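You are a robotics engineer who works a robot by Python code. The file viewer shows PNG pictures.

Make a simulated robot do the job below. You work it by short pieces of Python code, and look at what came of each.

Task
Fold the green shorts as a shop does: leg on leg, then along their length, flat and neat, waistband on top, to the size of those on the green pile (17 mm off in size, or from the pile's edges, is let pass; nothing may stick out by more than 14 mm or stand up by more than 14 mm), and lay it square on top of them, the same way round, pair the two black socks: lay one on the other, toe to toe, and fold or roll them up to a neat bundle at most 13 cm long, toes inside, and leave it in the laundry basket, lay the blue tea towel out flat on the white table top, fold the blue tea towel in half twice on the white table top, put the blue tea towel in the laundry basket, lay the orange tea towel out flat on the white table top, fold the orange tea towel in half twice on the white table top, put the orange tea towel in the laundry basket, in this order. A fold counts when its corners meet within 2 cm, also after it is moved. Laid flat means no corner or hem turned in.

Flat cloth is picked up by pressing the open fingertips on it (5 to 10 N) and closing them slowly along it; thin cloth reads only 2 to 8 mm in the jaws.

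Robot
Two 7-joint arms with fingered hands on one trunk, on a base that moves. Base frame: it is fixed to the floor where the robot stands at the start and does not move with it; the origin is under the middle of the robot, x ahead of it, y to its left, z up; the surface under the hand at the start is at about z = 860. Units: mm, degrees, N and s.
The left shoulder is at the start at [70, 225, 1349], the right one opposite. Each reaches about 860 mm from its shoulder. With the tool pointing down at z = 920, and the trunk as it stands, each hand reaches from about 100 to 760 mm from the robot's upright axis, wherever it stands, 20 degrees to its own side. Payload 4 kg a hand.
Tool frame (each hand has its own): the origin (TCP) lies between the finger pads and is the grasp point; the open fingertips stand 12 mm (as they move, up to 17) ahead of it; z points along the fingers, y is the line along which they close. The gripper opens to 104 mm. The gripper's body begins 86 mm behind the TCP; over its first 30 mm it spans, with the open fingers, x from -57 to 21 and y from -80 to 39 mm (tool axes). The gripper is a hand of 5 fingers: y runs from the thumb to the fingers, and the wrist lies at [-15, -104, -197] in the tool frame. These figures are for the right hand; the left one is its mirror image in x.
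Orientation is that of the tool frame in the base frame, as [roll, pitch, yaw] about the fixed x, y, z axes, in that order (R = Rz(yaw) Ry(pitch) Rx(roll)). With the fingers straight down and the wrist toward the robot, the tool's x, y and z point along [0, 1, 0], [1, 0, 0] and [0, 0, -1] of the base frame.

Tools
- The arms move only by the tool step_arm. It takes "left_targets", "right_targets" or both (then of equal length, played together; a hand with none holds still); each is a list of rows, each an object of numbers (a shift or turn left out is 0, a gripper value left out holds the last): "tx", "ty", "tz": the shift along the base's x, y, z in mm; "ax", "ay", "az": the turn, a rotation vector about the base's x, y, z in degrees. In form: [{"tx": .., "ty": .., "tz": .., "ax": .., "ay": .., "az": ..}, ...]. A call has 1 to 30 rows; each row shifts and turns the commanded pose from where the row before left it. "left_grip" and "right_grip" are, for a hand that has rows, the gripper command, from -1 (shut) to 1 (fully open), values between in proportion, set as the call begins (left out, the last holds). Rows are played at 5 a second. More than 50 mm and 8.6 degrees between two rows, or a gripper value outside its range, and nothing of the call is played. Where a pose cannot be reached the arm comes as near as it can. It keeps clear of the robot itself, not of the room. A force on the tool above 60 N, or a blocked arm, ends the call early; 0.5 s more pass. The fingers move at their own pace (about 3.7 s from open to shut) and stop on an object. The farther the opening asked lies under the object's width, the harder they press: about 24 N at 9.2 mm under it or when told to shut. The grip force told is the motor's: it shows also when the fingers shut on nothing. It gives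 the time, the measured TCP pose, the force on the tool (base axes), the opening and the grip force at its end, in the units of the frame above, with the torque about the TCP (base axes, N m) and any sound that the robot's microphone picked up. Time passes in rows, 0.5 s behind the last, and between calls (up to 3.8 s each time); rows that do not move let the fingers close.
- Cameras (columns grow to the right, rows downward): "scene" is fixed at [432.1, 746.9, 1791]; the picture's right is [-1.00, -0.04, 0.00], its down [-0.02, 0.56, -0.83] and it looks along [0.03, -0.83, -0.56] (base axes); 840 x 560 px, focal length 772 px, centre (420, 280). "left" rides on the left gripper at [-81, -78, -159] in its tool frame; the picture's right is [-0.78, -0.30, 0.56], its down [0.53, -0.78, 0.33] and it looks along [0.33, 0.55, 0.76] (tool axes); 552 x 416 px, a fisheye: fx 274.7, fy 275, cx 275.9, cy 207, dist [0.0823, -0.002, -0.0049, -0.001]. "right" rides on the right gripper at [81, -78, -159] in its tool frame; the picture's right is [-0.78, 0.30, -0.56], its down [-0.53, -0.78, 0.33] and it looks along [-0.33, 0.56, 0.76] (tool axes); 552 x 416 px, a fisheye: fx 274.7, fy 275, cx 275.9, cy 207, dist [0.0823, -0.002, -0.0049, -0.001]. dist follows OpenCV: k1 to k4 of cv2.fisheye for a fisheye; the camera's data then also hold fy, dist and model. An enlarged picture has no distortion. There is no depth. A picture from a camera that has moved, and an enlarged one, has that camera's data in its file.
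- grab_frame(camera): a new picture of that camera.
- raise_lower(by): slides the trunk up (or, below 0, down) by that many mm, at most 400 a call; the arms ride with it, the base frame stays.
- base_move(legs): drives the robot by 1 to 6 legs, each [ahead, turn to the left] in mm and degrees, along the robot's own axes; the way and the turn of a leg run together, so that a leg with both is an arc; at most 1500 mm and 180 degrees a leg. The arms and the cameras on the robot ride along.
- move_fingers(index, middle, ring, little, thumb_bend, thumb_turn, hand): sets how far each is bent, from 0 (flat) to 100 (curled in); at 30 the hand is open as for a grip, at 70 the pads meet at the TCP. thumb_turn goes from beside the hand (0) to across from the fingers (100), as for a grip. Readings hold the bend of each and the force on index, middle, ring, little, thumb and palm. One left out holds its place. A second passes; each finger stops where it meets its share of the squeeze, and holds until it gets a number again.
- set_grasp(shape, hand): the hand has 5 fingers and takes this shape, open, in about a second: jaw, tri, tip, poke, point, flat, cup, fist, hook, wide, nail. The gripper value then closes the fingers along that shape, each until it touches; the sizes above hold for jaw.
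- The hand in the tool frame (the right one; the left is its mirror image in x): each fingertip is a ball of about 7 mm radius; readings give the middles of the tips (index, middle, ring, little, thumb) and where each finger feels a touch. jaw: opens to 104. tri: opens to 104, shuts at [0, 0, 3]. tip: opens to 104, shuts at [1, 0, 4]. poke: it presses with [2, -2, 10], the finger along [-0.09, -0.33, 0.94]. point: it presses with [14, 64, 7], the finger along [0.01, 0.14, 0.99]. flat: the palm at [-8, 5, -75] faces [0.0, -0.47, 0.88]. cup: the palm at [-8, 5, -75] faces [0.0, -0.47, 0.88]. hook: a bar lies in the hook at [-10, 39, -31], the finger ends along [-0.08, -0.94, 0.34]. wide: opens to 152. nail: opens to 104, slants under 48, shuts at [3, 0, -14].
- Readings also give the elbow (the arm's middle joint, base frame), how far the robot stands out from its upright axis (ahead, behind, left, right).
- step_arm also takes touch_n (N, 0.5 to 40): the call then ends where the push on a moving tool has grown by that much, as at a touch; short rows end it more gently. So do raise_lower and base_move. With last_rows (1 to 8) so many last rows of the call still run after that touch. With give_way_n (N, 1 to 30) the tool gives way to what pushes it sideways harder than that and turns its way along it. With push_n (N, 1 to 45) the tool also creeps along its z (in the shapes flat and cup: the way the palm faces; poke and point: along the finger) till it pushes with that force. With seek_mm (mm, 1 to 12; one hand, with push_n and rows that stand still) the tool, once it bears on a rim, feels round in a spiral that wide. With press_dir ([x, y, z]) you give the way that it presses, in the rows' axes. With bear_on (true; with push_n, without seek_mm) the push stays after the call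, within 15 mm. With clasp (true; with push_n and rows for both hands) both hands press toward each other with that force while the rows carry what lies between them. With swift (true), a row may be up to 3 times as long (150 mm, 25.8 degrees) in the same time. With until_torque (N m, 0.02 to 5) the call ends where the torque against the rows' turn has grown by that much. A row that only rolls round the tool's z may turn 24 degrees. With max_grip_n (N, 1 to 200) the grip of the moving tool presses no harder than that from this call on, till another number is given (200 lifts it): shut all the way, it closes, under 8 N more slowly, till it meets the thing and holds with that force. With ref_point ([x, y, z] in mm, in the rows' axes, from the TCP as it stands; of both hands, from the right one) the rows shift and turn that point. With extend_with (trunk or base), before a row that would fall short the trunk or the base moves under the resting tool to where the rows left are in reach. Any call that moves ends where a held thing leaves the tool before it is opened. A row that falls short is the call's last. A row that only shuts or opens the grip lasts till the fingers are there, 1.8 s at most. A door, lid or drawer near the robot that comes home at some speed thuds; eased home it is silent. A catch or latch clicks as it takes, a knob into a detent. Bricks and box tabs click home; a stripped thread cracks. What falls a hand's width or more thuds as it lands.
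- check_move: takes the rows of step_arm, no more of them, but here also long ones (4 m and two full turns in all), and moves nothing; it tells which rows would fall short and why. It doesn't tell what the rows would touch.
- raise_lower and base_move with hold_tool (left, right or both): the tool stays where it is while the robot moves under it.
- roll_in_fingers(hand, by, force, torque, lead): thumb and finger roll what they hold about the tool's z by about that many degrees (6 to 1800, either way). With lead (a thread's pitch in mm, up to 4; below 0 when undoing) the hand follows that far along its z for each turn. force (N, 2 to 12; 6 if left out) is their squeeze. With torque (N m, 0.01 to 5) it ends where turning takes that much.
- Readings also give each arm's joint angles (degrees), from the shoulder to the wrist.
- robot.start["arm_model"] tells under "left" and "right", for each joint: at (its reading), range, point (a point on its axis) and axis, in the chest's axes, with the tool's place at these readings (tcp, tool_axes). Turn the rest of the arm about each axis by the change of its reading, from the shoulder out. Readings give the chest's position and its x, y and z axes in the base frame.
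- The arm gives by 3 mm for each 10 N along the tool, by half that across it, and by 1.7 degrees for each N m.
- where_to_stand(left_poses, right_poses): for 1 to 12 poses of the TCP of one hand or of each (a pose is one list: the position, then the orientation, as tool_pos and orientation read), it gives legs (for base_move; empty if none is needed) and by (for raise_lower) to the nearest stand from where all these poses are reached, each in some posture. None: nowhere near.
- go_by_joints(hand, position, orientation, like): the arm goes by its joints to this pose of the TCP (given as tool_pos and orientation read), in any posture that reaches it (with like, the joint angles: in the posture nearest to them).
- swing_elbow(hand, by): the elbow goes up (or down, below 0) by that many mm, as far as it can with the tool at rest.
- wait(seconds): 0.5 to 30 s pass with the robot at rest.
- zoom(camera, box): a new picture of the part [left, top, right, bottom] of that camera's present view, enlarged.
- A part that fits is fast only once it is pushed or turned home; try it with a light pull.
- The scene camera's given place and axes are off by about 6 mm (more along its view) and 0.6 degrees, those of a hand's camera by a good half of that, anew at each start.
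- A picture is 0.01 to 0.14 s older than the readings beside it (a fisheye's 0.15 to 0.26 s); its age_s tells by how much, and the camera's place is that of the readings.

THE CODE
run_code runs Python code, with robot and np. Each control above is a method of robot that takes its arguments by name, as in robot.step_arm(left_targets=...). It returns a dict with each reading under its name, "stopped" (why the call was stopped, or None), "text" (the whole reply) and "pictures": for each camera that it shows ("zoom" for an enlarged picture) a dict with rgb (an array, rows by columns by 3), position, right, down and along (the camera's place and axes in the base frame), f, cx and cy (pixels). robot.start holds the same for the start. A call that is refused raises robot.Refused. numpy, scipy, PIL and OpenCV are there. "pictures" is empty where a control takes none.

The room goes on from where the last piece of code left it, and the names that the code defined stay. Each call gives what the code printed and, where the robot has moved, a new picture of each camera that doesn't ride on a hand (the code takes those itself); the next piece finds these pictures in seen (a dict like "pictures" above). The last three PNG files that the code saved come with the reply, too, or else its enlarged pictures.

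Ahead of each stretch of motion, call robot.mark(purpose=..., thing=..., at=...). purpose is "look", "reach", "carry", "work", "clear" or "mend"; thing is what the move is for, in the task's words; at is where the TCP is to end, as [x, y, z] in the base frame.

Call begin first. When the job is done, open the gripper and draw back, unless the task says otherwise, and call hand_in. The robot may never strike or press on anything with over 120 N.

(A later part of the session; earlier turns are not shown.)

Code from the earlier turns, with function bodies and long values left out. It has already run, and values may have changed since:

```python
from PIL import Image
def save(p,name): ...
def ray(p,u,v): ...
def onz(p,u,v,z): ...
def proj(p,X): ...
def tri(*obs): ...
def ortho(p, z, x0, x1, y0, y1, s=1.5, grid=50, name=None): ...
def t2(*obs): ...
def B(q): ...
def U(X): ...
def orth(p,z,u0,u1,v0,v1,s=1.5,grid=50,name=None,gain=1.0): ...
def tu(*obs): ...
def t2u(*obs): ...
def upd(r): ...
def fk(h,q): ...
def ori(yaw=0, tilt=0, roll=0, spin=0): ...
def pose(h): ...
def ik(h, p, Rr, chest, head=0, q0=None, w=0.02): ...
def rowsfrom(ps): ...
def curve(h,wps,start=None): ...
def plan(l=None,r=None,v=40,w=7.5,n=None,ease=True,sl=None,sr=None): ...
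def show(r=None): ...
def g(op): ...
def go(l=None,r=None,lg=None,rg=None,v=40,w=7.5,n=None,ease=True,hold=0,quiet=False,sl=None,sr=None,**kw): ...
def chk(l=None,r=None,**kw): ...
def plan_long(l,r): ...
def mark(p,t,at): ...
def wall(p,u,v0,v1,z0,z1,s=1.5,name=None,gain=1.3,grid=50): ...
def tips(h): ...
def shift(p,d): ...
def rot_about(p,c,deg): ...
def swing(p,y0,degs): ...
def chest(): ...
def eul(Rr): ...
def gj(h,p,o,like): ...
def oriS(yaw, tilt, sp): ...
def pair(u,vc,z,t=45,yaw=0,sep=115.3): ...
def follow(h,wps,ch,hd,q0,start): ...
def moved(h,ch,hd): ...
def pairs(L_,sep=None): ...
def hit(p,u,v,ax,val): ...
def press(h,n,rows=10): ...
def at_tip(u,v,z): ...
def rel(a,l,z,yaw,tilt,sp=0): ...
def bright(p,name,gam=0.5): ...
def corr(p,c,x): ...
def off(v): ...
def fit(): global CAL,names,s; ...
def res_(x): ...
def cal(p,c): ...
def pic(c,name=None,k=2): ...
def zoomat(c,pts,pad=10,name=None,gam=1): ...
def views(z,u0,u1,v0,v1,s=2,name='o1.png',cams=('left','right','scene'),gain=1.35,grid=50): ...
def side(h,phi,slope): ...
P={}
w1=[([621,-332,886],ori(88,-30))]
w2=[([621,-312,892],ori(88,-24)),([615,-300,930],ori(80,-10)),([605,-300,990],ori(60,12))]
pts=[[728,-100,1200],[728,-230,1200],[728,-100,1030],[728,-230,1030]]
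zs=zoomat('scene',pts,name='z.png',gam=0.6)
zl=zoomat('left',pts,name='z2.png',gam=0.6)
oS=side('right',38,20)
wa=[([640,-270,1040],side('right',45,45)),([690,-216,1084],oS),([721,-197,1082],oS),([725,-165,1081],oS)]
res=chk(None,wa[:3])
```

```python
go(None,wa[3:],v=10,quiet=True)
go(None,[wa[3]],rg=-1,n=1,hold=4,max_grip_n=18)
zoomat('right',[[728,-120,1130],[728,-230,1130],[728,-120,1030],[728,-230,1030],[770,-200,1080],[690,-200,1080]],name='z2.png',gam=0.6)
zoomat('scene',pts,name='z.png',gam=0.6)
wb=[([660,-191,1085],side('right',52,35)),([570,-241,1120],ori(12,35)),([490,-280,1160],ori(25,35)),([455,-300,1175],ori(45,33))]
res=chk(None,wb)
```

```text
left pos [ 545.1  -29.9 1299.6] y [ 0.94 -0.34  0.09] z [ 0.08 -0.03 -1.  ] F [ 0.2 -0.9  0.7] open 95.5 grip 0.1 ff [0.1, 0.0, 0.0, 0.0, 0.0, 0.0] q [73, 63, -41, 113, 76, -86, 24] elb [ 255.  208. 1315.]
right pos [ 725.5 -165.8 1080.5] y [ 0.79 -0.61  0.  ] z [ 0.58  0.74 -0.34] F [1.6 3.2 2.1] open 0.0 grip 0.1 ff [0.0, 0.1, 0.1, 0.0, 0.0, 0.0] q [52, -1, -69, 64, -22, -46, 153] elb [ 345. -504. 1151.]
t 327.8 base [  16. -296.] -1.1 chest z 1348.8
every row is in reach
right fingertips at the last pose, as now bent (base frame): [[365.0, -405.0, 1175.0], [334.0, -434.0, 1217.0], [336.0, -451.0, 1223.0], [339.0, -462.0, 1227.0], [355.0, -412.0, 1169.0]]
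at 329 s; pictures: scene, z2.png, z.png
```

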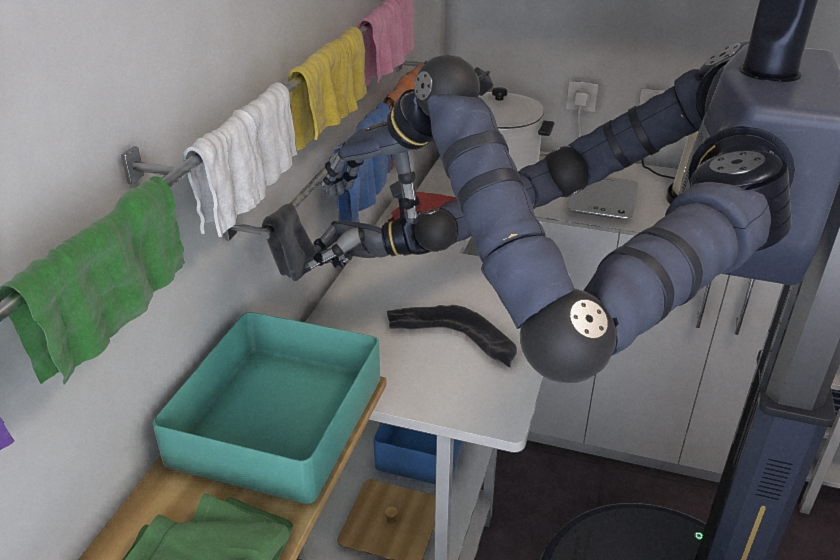

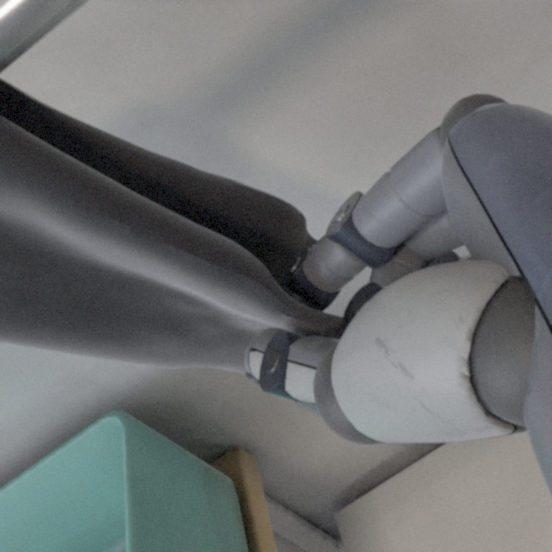

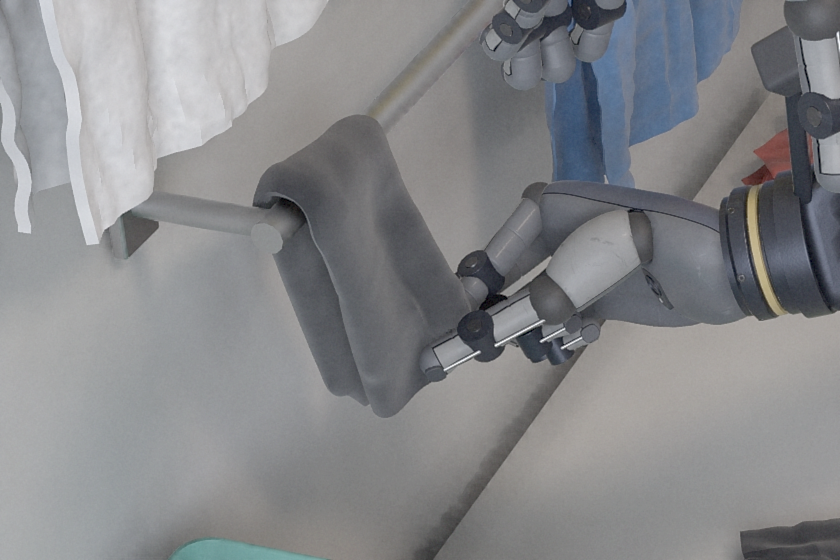

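```python
wb=[([660,-191,1085],side('right',52,35)),([575,-241,1135],ori(12,35)),([500,-290,1172],ori(24,35)),([455,-320,1172],ori(42,35))]
res=chk(None,wb)
if 'every row' in res['text']:
    mark('carry','second black sock',[620,-345,895])
    go(None,wb,rg=-1,v=22,w=6,hold=8,max_grip_n=18)
    P['right']=pic('right','right_now.png'); P['left']=pic('left','left_now.png')
    zs=zoomat('scene',[[330,-200,862],[650,-200,862],[650,-450,1100],[330,-450,1100]],name='z.png',gam=0.7)
```

```text
every row is in reach
right fingertips at the last pose, as now bent (base frame): [[360.0, -425.0, 1172.0], [325.0, -453.0, 1219.0], [326.0, -471.0, 1223.0], [329.0, -482.0, 1227.0], [350.0, -431.0, 1166.0]]
left pos [ 545.1  -30.  1299.7] y [ 0.94 -0.34  0.09] z [ 0.08 -0.03 -1.  ] F [-0.1 -0.3  0.7] open 95.5 grip 0.1 ff [0.1, 0.0, 0.0, 0.1, 0.0, 0.1] q [73, 63, -41, 113, 76, -86, 24] elb [ 255.  208. 1314.]
right pos [ 454.3 -319.7 1172.6] y [0.61 0.54 0.58] z [ 0.43  0.39 -0.82] F [1.4 0.9 1.6] open 0.0 grip 18.5 ff [0.0, 0.0, 0.0, 0.0, 0.1, 0.0] q [78, 51, -96, 141, 3, -49, 80] elb [ 296. -773. 1300.]
t 338.1 base [  16. -296.] -1.1 chest z 1348.3
at 339 s; pictures: scene, right_now.png, left_now.png, z.png
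```

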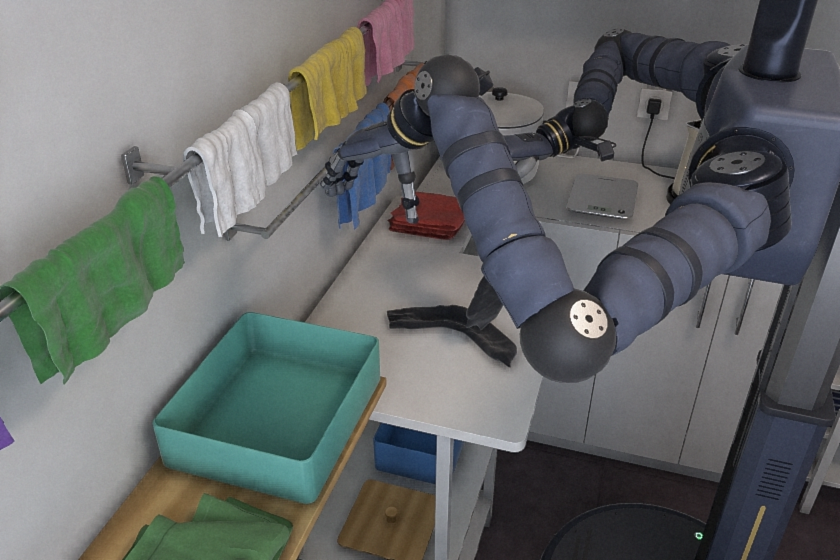

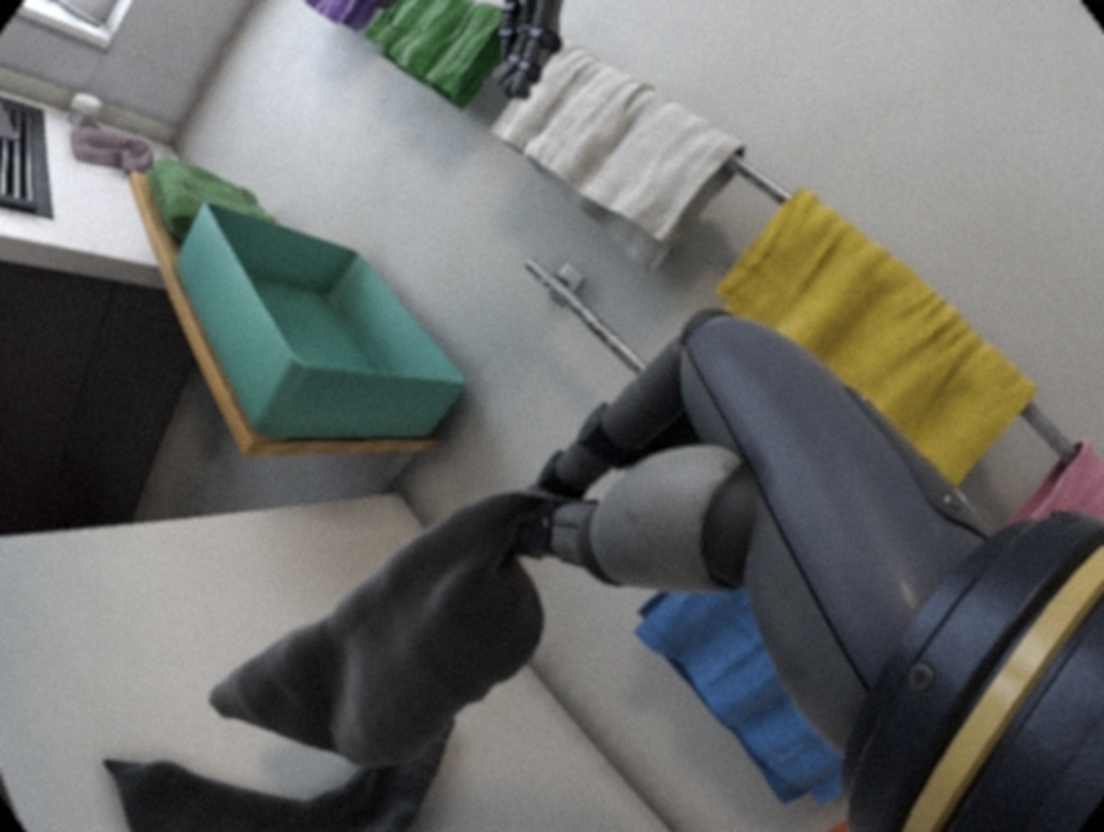

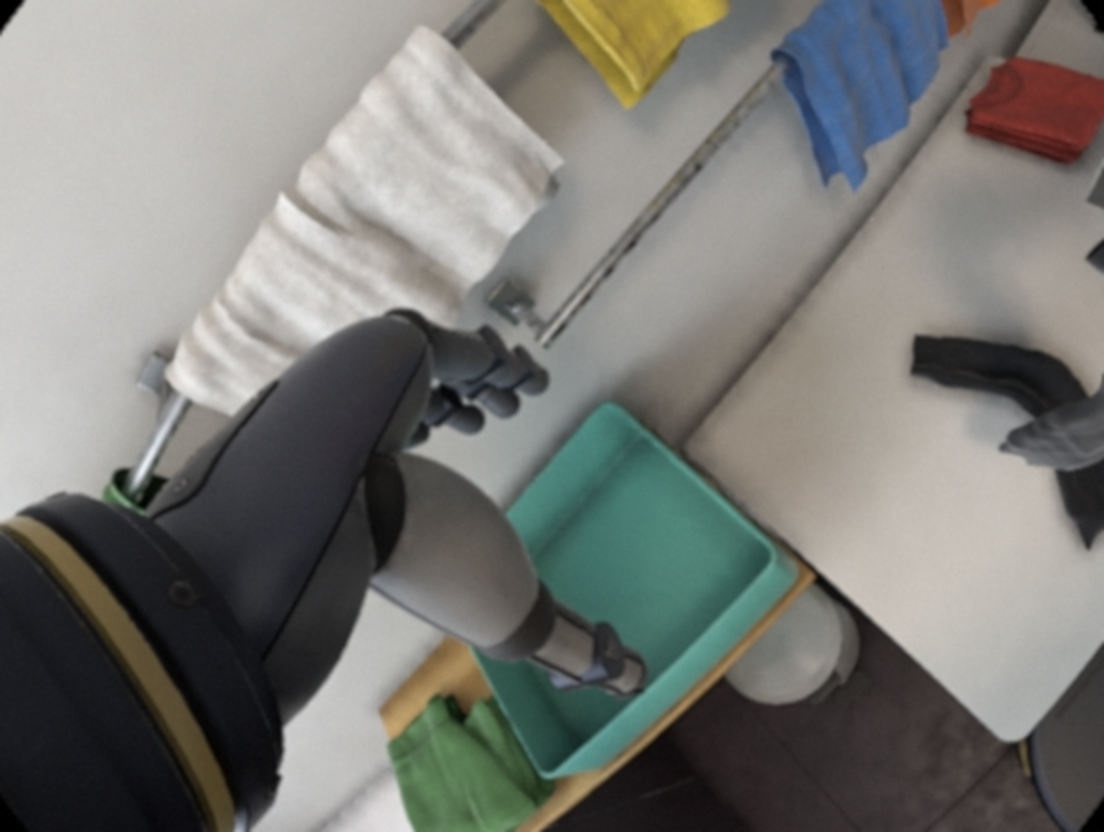

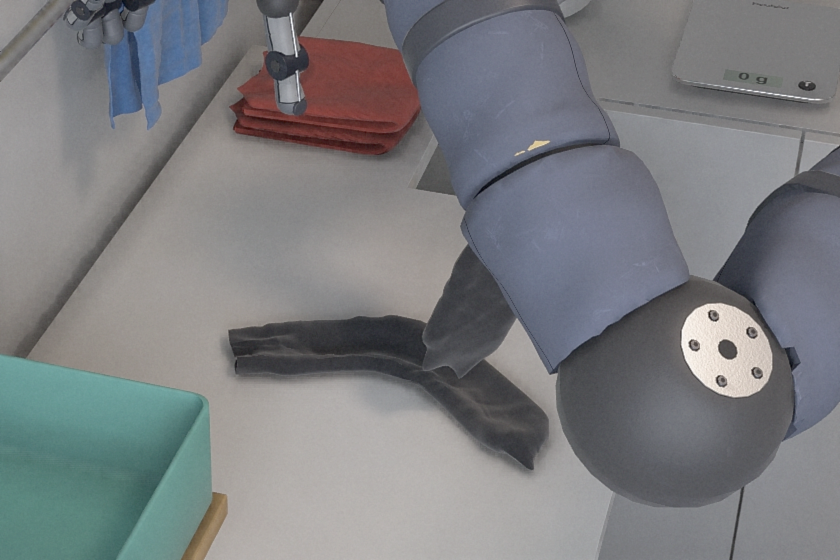

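```python
P['right']=pic('right','right_now.png'); P['left']=pic('left')
zs=zoomat('scene',[[380,-250,880],[520,-250,880],[520,-350,1000],[380,-350,1000]],name='z.png',gam=0.6)
zl=cal(robot.zoom(camera='left',box=[470,160,552,260])['pictures']['zoom'],'left'); bright(zl,'z2.png',0.7)
print(zl['rgb'].shape)
```

```text
(552, 552, 3)
at 344 s; pictures: right_now.png, z.png, z2.png
```

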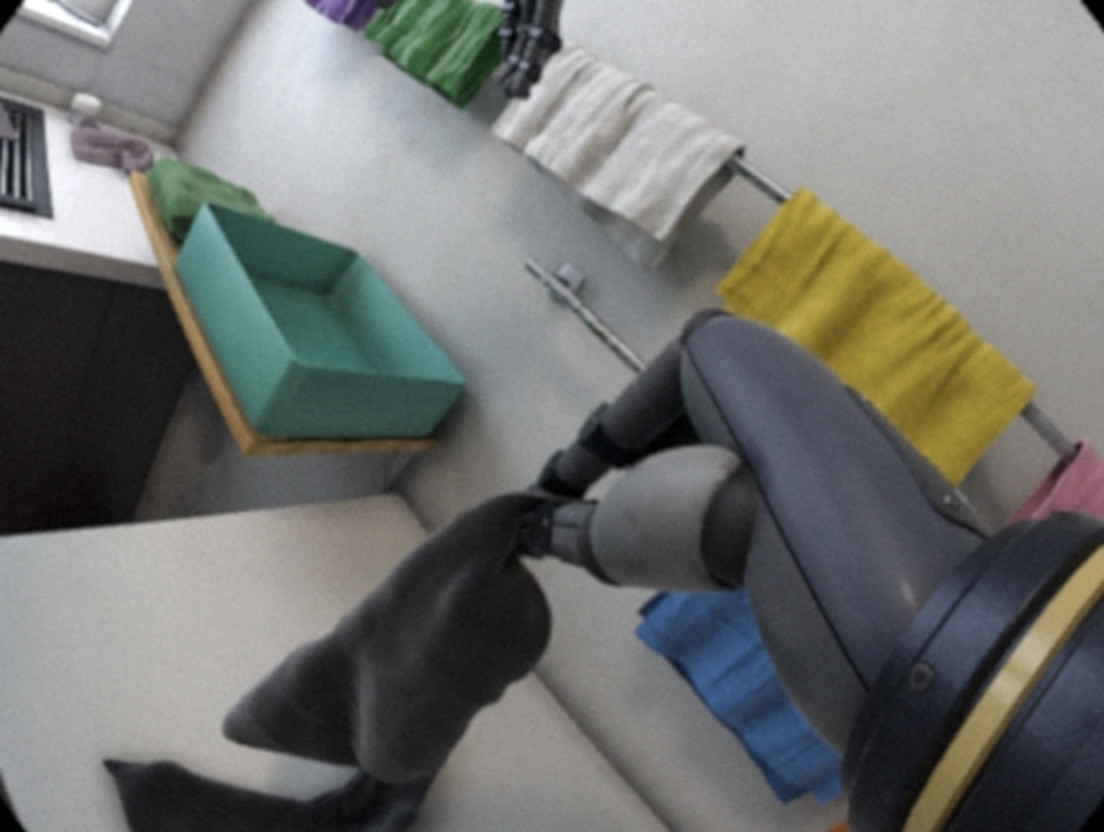

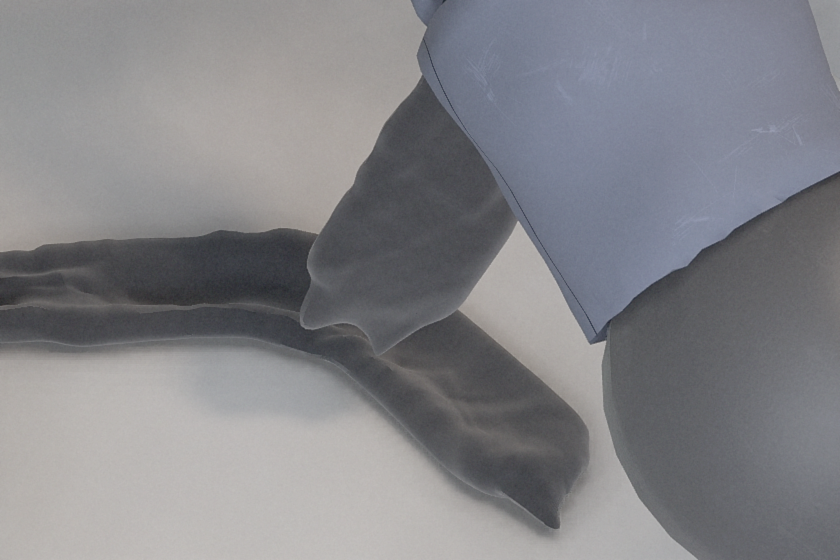

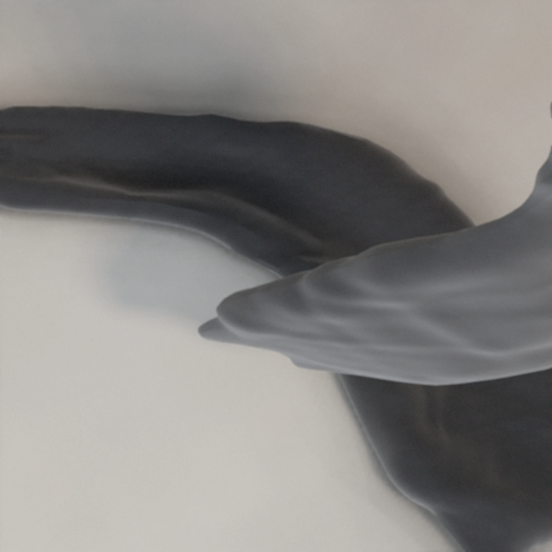

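```python
print('A',tu((zs,302,327),(zl,218,311)), tu((zs,302,327),(P['right'],112,365)))
print('B',tu((zs,377,354),(zl,200,332)))
# sole-side toe corner in scene
for z in (900,920,940): print(z,U(onz(zs,455,312,z)).round())
for z in (970,990,1010,1030): print('heel?',z,U(onz(P['right'],200,389,z)).round(), 'instep?',U(onz(P['right'],168,315,z)).round())
print('cuff free corner',[hit(P['right'],275,312,2,z) for z in (1110,1130,1150)])
# the first sock
print(U(onz(zs,557,528,868)).round(),U(onz(zs,588,440,872)).round(),U(onz(zs,500,492,868)).round())
```

```text
A (array([ 491.7, -282.8,  917.8]), [0.6, 0.6]) (array([ 468.6, -274.8,  913.9]), [22.7, 22.7])
B (array([ 475.5, -274.5,  916.7]), [16.4, 16.4])
900 [ 441. -334.  900.]
920 [ 436. -308.  920.]
940 [ 431. -282.  940.]
heel? 970 [ 496. -357.  970.] instep? [ 518. -258.  970.]
heel? 990 [ 481. -358.  990.] instep? [ 502. -265.  990.]
heel? 1010 [ 467. -358. 1010.] instep? [ 486. -272. 1010.]
heel? 1030 [ 452. -359. 1030.] instep? [ 470. -280. 1030.]
cuff free corner [array([ 511., -344., 1110.]), array([ 481., -347., 1130.]), array([ 450., -350., 1150.])]
[ 380. -254.  868.] [ 379. -305.  872.] [ 406. -268.  868.]
at 344 s; pictures: none, as the robot has not moved
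```

```python
P['right']=pic('right')
zs=zoomat('scene',[[380,-250,880],[520,-250,880],[520,-350,1000],[380,-350,1000]],name='z.png',gam=0.6)
zl=cal(robot.zoom(camera='left',box=[480,120,552,260])['pictures']['zoom'],'left'); bright(zl,'z2.png',0.7)
zr=cal(robot.zoom(camera='right',box=[90,220,310,416])['pictures']['zoom'],'right'); bright(zr,'z3.png',0.55)
print(U(zr['position']).round())
for X in ([491.7,-282.8,917.8],[470,-300,900],[400,-335,1000],[454,-320,1172]):
    print(X,[proj(z,B(np.array([X],float))).round()[0] for z in (zs,zl,zr)])
```

```text
[ 289. -363. 1257.]
[491.7, -282.8, 917.8] [array([300., 327.]), array([194., 387.]), array([200., 314.])]
[470, -300, 900] [array([363., 348.]), array([266., 398.]), array([164., 379.])]
[400, -335, 1000] [array([574., 122.]), array([661., 338.]), array([130., 458.])]
[454, -320, 1172] [array([ 451., -280.]), array([660., -11.]), array([466.,  92.])]
at 347 s; pictures: z.png, z2.png, z3.png
```

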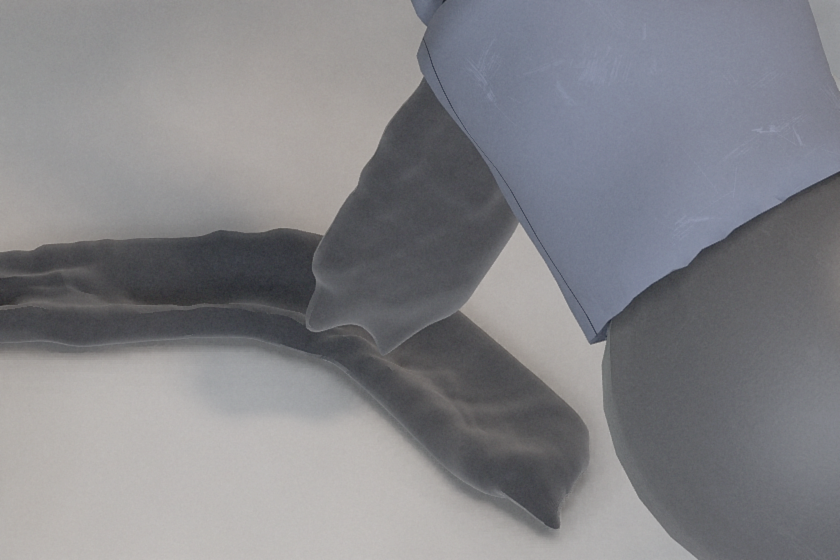

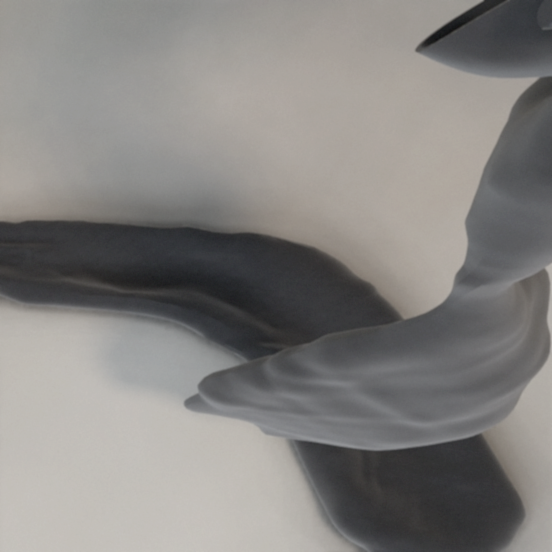

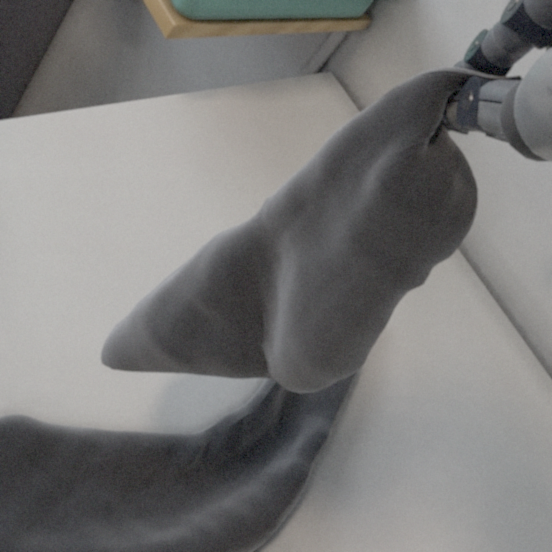

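```python
from PIL import ImageDraw
def epi(src,pts,dst,name,zr_=(880,1180),gam=0.6,pad=0):
    a=(255*(dst['rgb']/255.)**gam).astype(np.uint8); im=Image.new('RGB',(a.shape[1]+pad,a.shape[0]+pad)); im.paste(Image.fromarray(a),(0,0)); d=ImageDraw.Draw(im)
    cols=['red','yellow','cyan','lime','magenta','orange']
    for k,(u,v) in enumerate(pts):
        zz=np.arange(zr_[0],zr_[1],20.); X=np.array([onz(src,u,v,z) for z in zz]); uv=proj(dst,X)
        for (x,y),z in zip(uv,zz):
            d.ellipse([x-2,y-2,x+2,y+2],fill=cols[k%6]); d.text((x+4,y),str(int(z)),fill=cols[k%6])
    im.save(name)
epi(zr,[(105,357),(300,390),(262,212),(478,200)],zl,'z2.png',pad=150)
zs2=zoomat('scene',[[380,-250,880],[520,-250,880],[520,-350,1180],[380,-350,1180]])
epi(zr,[(105,357),(300,390),(262,212),(478,200)],zs2,'z.png')
```

```text
at 349 s; pictures: z2.png, z.png
```

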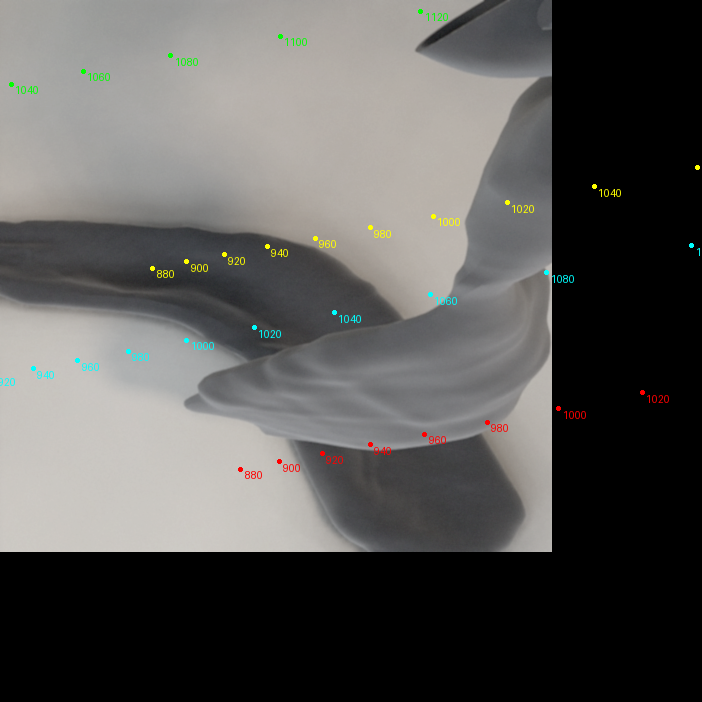

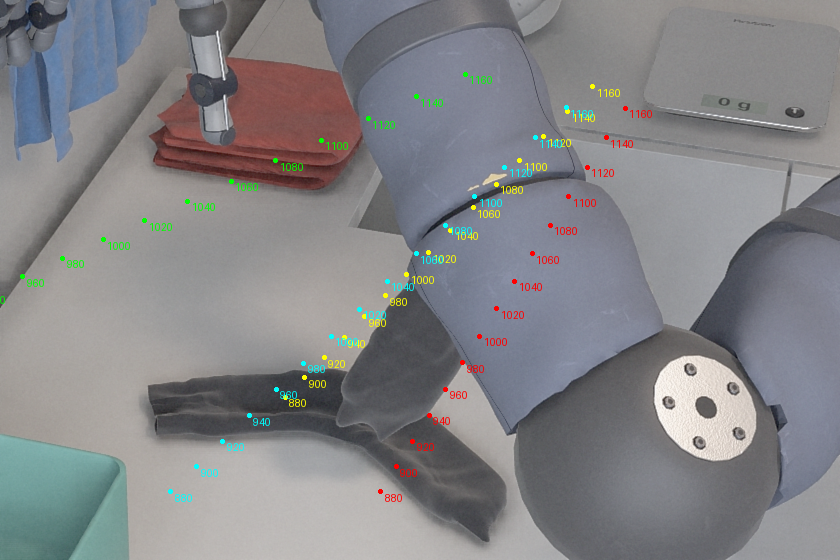

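```python
wc=[([400,-308,1163],ori(84,16))]
res=chk(None,wc)
if 'every row' in res['text']:
    go(None,wc,v=10,w=4,hold=6)
```

```text
every row is in reach
right fingertips at the last pose, as now bent (base frame): [[305.0, -396.0, 1160.0], [305.0, -424.0, 1218.0], [318.0, -434.0, 1225.0], [329.0, -440.0, 1229.0], [303.0, -409.0, 1157.0]]
left pos [ 545.   -29.9 1299.7] y [ 0.94 -0.34  0.09] z [ 0.08 -0.03 -1.  ] F [-0.2  0.  -0.5] open 95.5 grip 0.2 ff [0.0, 0.0, 0.1, 0.0, 0.0, 0.0] q [73, 63, -41, 113, 76, -86, 24] elb [ 255.  208. 1314.]
right pos [ 400.6 -308.8 1162.6] y [0.1  0.96 0.27] z [ 0.03  0.27 -0.96] F [1.5 1.3 0.1] open 0.0 grip 18.1 ff [0.0, 0.0, 0.0, 0.0, 0.1, 0.0] q [132, 27, -145, 126, 52, 12, 49] elb [ 310. -670. 1538.]
t 355.4 base [  16. -296.] -1.1 chest z 1348.3
at 356 s; pictures: scene
```

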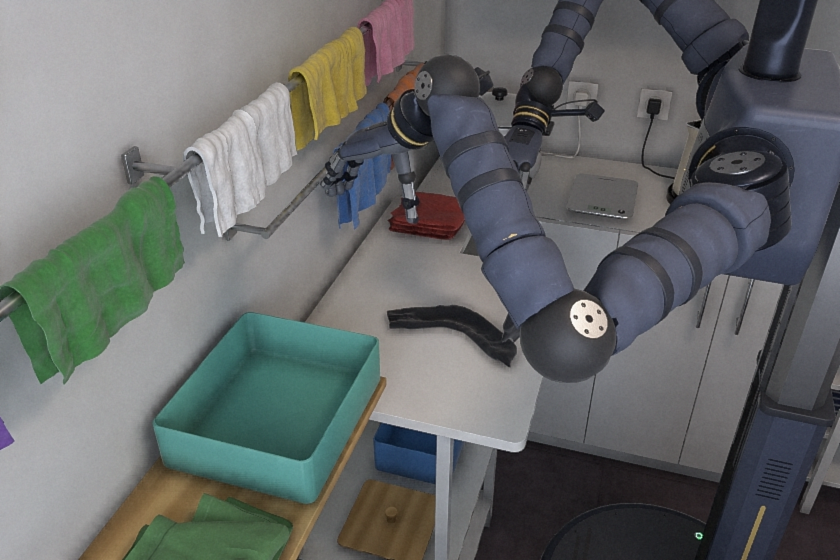

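```python
P['right']=pic('right','right_now.png')
zs=zoomat('scene',[[340,-230,862],[480,-230,862],[480,-350,980],[340,-350,980]],name='z.png',gam=0.6)
zl=cal(robot.zoom(camera='left',box=[490,190,552,300])['pictures']['zoom'],'left'); bright(zl,'z2.png',0.7)
```

```text
at 358 s; pictures: right_now.png, z.png, z2.png
```

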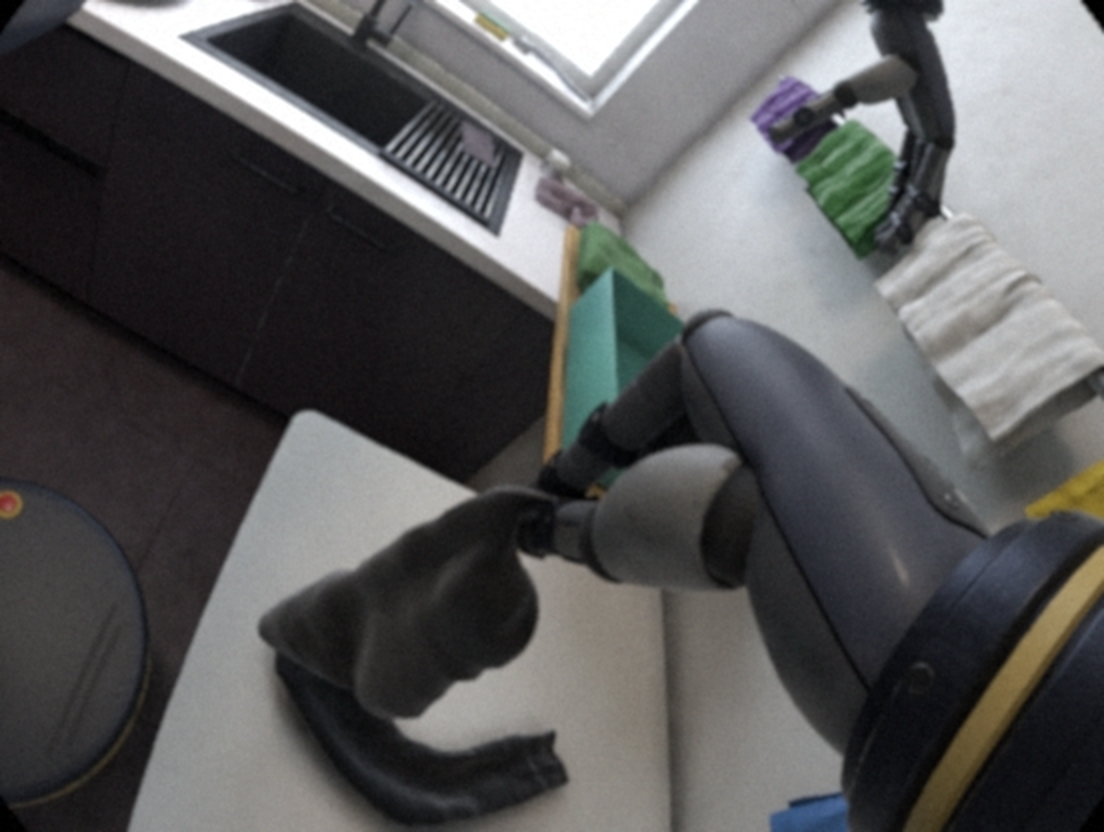

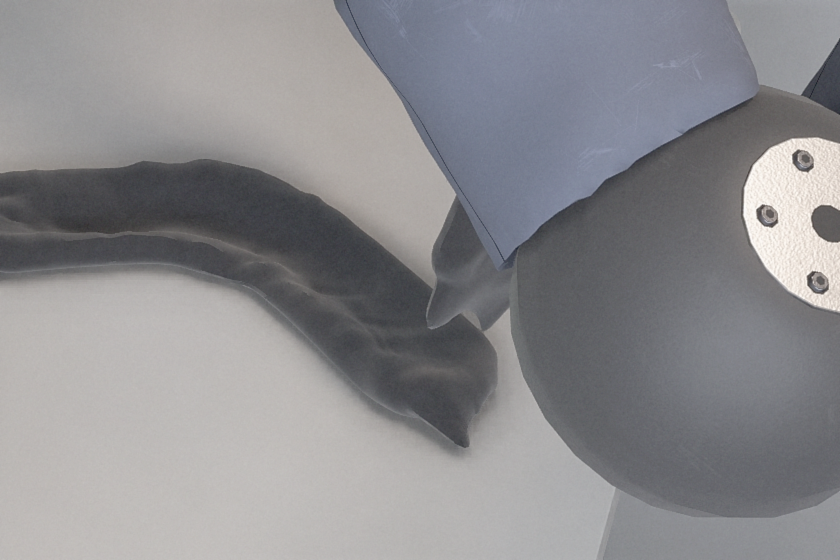

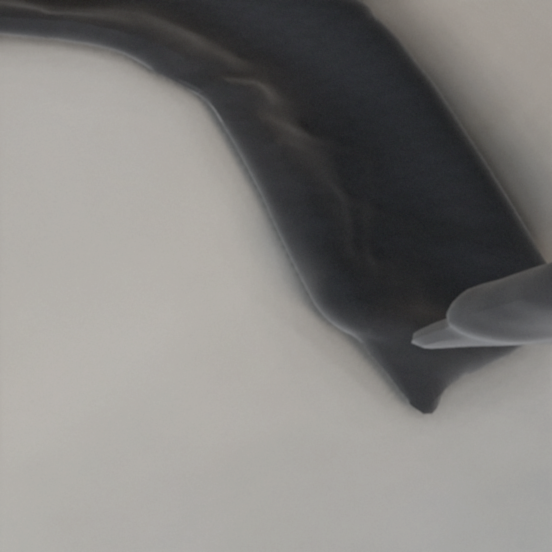

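```python
print('A',tu((zs,430,327),(zl,413,340)))
print('lower spike',tu((zs,466,446),(zl,427,412)))
for z in (890,895,900,905): print('B',U(onz(zs,484,330,z)).round())
print('A shoulder',tu((zs,433,262),(zl,448,316)))
zr=cal(robot.zoom(camera='right',box=[110,230,290,416])['pictures']['zoom'],'right'); bright(zr,'z3.png',0.55)
for z in (940,960,980): print('sole',U(onz(P['right'],130,314,z)).round())
for z in (1010,1030,1050): print('heel',U(onz(P['right'],195,357,z)).round())
for z in (1040,1055,1070): print('instep',U(onz(P['right'],178,284,z)).round())
```

```text
A (array([ 398.7, -254.9,  923.6]), [0.0, 0.0])
lower spike (array([ 379.8, -251.8,  870. ]), [0.0, 0.0])
B [ 384. -302.  890.]
B [ 383. -296.  895.]
B [ 383. -289.  900.]
B [ 382. -283.  905.]
A shoulder (array([ 399.5, -256.1,  954.7]), [0.3, 0.3])
sole [ 352. -310.  940.]
sole [ 350. -316.  960.]
sole [ 348. -322.  980.]
heel [ 421. -351. 1010.]
heel [ 413. -355. 1030.]
heel [ 405. -360. 1050.]
instep [ 375. -294. 1040.]
instep [ 371. -301. 1055.]
instep [ 368. -308. 1070.]
at 360 s; pictures: z3.png
```

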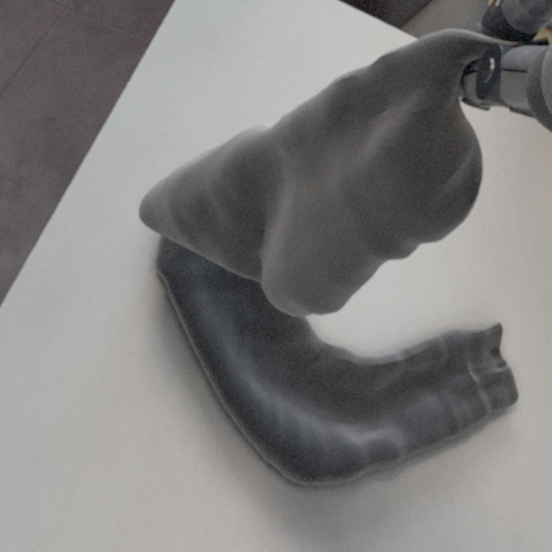

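```python
wd=[([386,-303,1135],ori(84,16)),([390,-305,1112],ori(84,15)),([415,-318,1083],ori(83,11)),([450,-335,1050],ori(83,6))]
res=chk(None,wd)
if 'every row' in res['text']:
    go(None,wd,v=9,w=4,hold=1)
    P['right']=pic('right','right_now.png')
    zs=zoomat('scene',[[340,-230,862],[520,-230,862],[520,-350,1000],[340,-350,1000]],name='z.png',gam=0.6)
    zl=cal(robot.zoom(camera='left',box=[470,160,552,300])['pictures']['zoom'],'left'); bright(zl,'z2.png',0.7)
```

```text
every row is in reach
right fingertips at the last pose, as now bent (base frame): [[346.0, -435.0, 1046.0], [349.0, -454.0, 1108.0], [362.0, -463.0, 1115.0], [373.0, -468.0, 1119.0], [344.0, -447.0, 1046.0]]
left pos [ 545.   -29.7 1299.7] y [ 0.94 -0.34  0.09] z [ 0.08 -0.03 -1.  ] F [ 0.3 -0.1  0.1] open 95.5 grip 0.1 ff [0.0, 0.0, 0.0, 0.0, 0.1, 0.0] q [73, 63, -41, 113, 76, -86, 24] elb [ 255.  208. 1314.]
right pos [ 449.2 -334.1 1049.8] y [0.12 0.99 0.1 ] z [ 0.02  0.1  -0.99] F [0.5 0.4 0.6] open 0.0 grip 18.2 ff [0.0, 0.0, 0.0, 0.0, 0.0, 0.0] q [116, 22, -147, 112, 32, 8, 61] elb [ 364. -644. 1471.]
t 366.0 base [  16. -296.] -1.1 chest z 1348.0
at 367 s; pictures: scene, right_now.png, z.png, z2.png
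```

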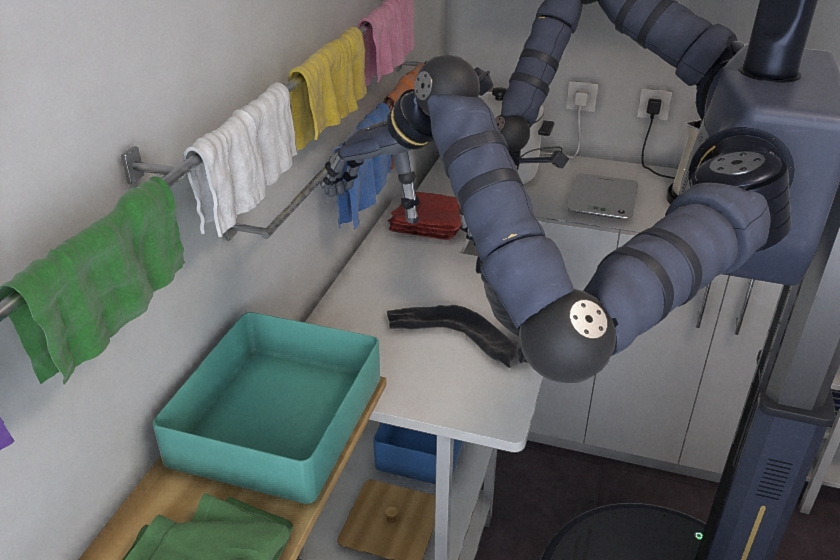

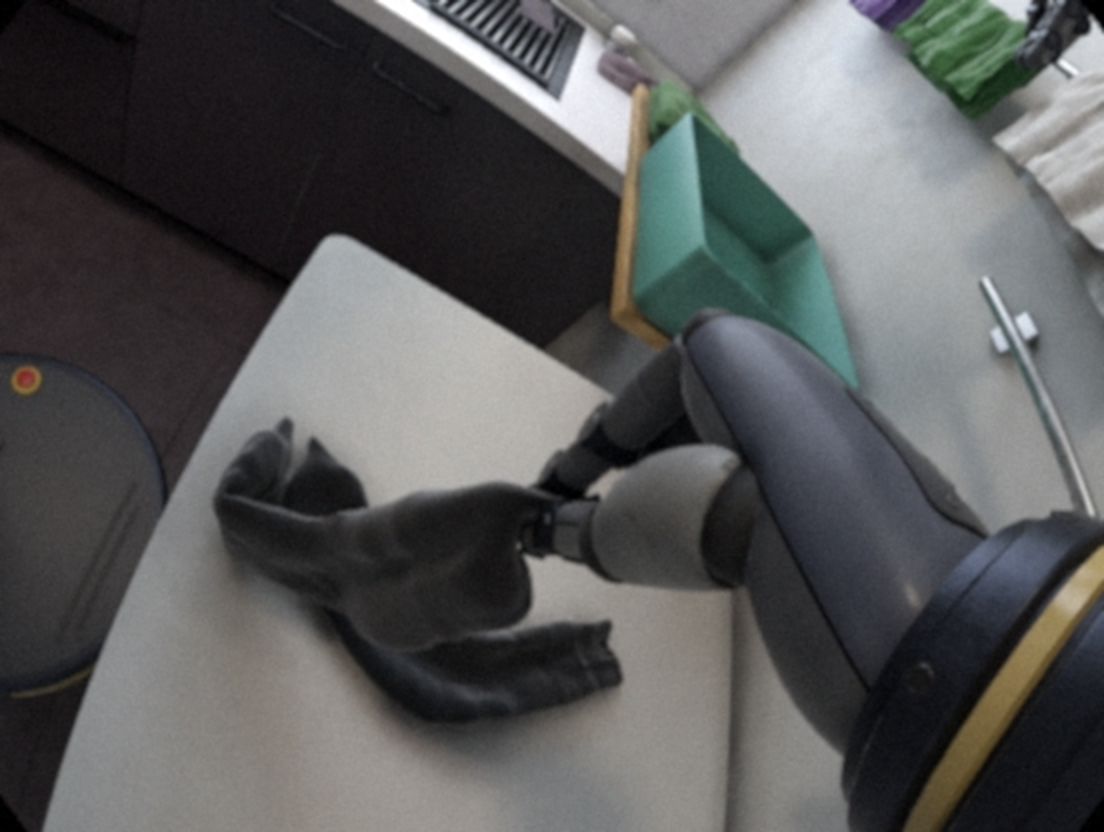

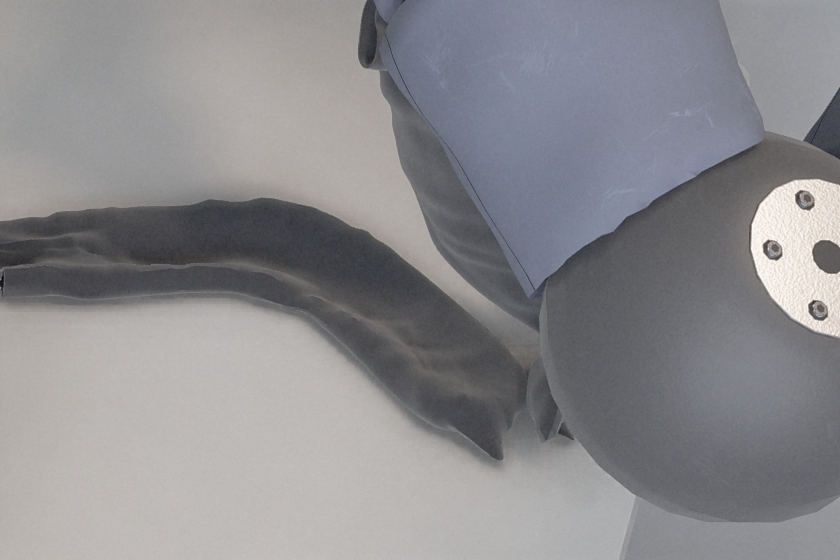

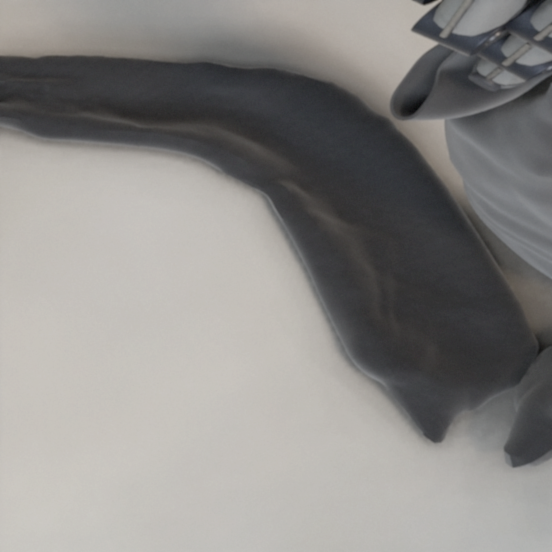

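```python
zr=cal(robot.zoom(camera='right',box=[90,180,290,380])['pictures']['zoom'],'right'); bright(zr,'z3.png',0.5)
print('A',tu((zs,543,440),(zl,510,460)))
print('B',U(onz(zs,573,438,866)).round())
views(872,320,680,-460,-200,s=2,name='o1.png',cams=('right','scene'),gain=1.6)
```

```text
A (array([ 362.7, -255.9,  880.9]), [0.1, 0.1])
B [ 353. -279.  866.]
at 370 s; pictures: z3.png, o1.png
```

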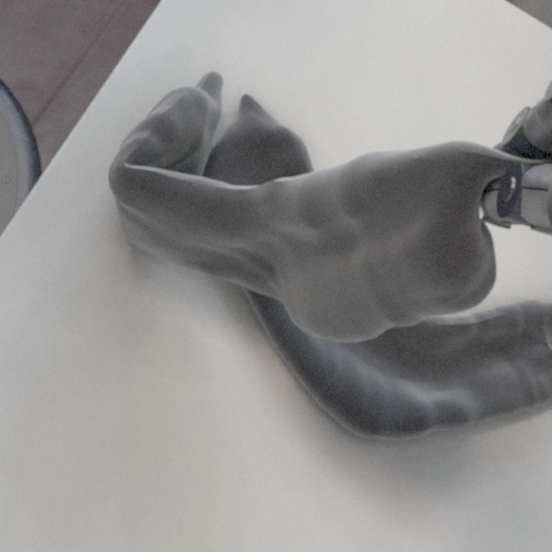

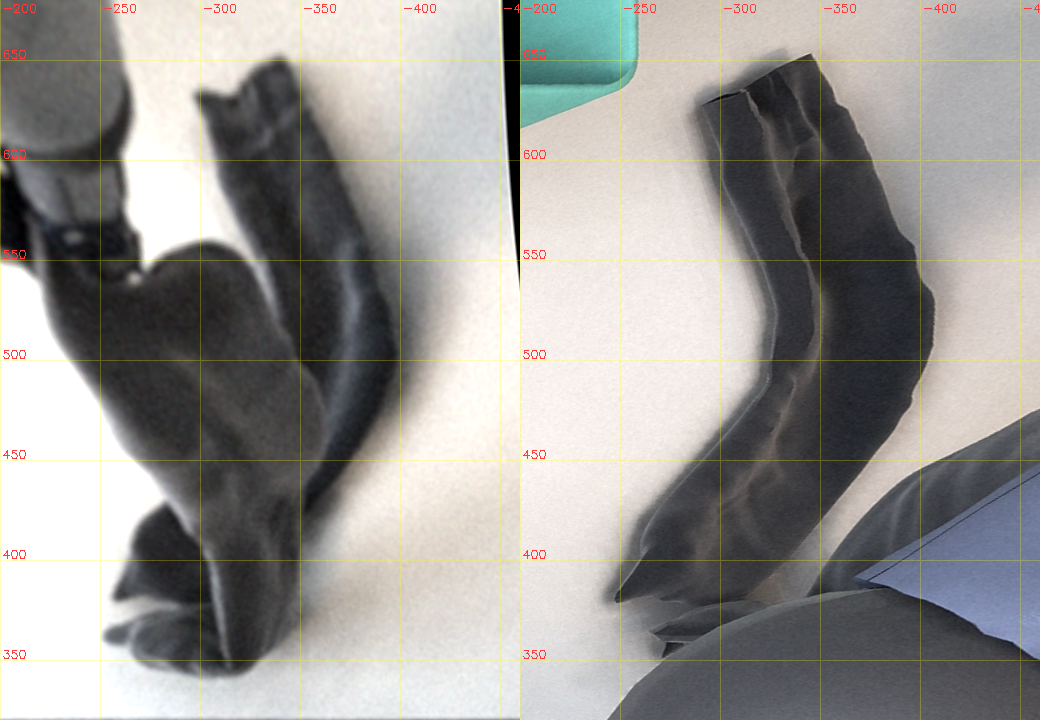

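```python
we=[([480,-355,1050],ori(84,4)),([510,-368,1040],ori(85,0))]
res=chk(None,we)
def looks():
    global zs,zl,zr
    zr=cal(robot.zoom(camera='right',box=[60,120,310,370])['pictures']['zoom'],'right'); bright(zr,'z3.png',0.5)
    zs=zoomat('scene',[[340,-230,862],[600,-230,862],[600,-380,960],[340,-380,960]],name='z.png',gam=0.6)
    views(876,320,680,-460,-200,s=2,name='o1.png',cams=('left','right','scene'),gain=1.6)
if 'every row' in res['text']:
    go(None,we,v=9,w=4,hold=1); looks()
```

```text
every row is in reach
right fingertips at the last pose, as now bent (base frame): [[395.0, -484.0, 1035.0], [401.0, -497.0, 1098.0], [415.0, -505.0, 1106.0], [426.0, -509.0, 1110.0], [393.0, -497.0, 1036.0]]
left pos [ 545.2  -29.9 1299.5] y [ 0.94 -0.34  0.09] z [ 0.08 -0.03 -1.  ] F [ 0.9 -0.6  1.8] open 95.5 grip 0.0 ff [0.1, 0.0, 0.0, 0.0, 0.0, 0.0] q [73, 62, -41, 113, 76, -86, 24] elb [ 255.  208. 1314.]
right pos [ 510.2 -368.1 1040.2] y [0.09 1.   0.  ] z [-0.  0. -1.] F [1.2 1.  0.4] open 0.0 grip 17.5 ff [0.1, 0.0, 0.1, 0.0, 0.0, 0.0] q [114, 21, -147, 98, -4, 21, 94] elb [ 372. -638. 1459.]
t 374.3 base [  16. -296.] -1.1 chest z 1347.3
at 376 s; pictures: scene, z3.png, z.png, o1.png
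```

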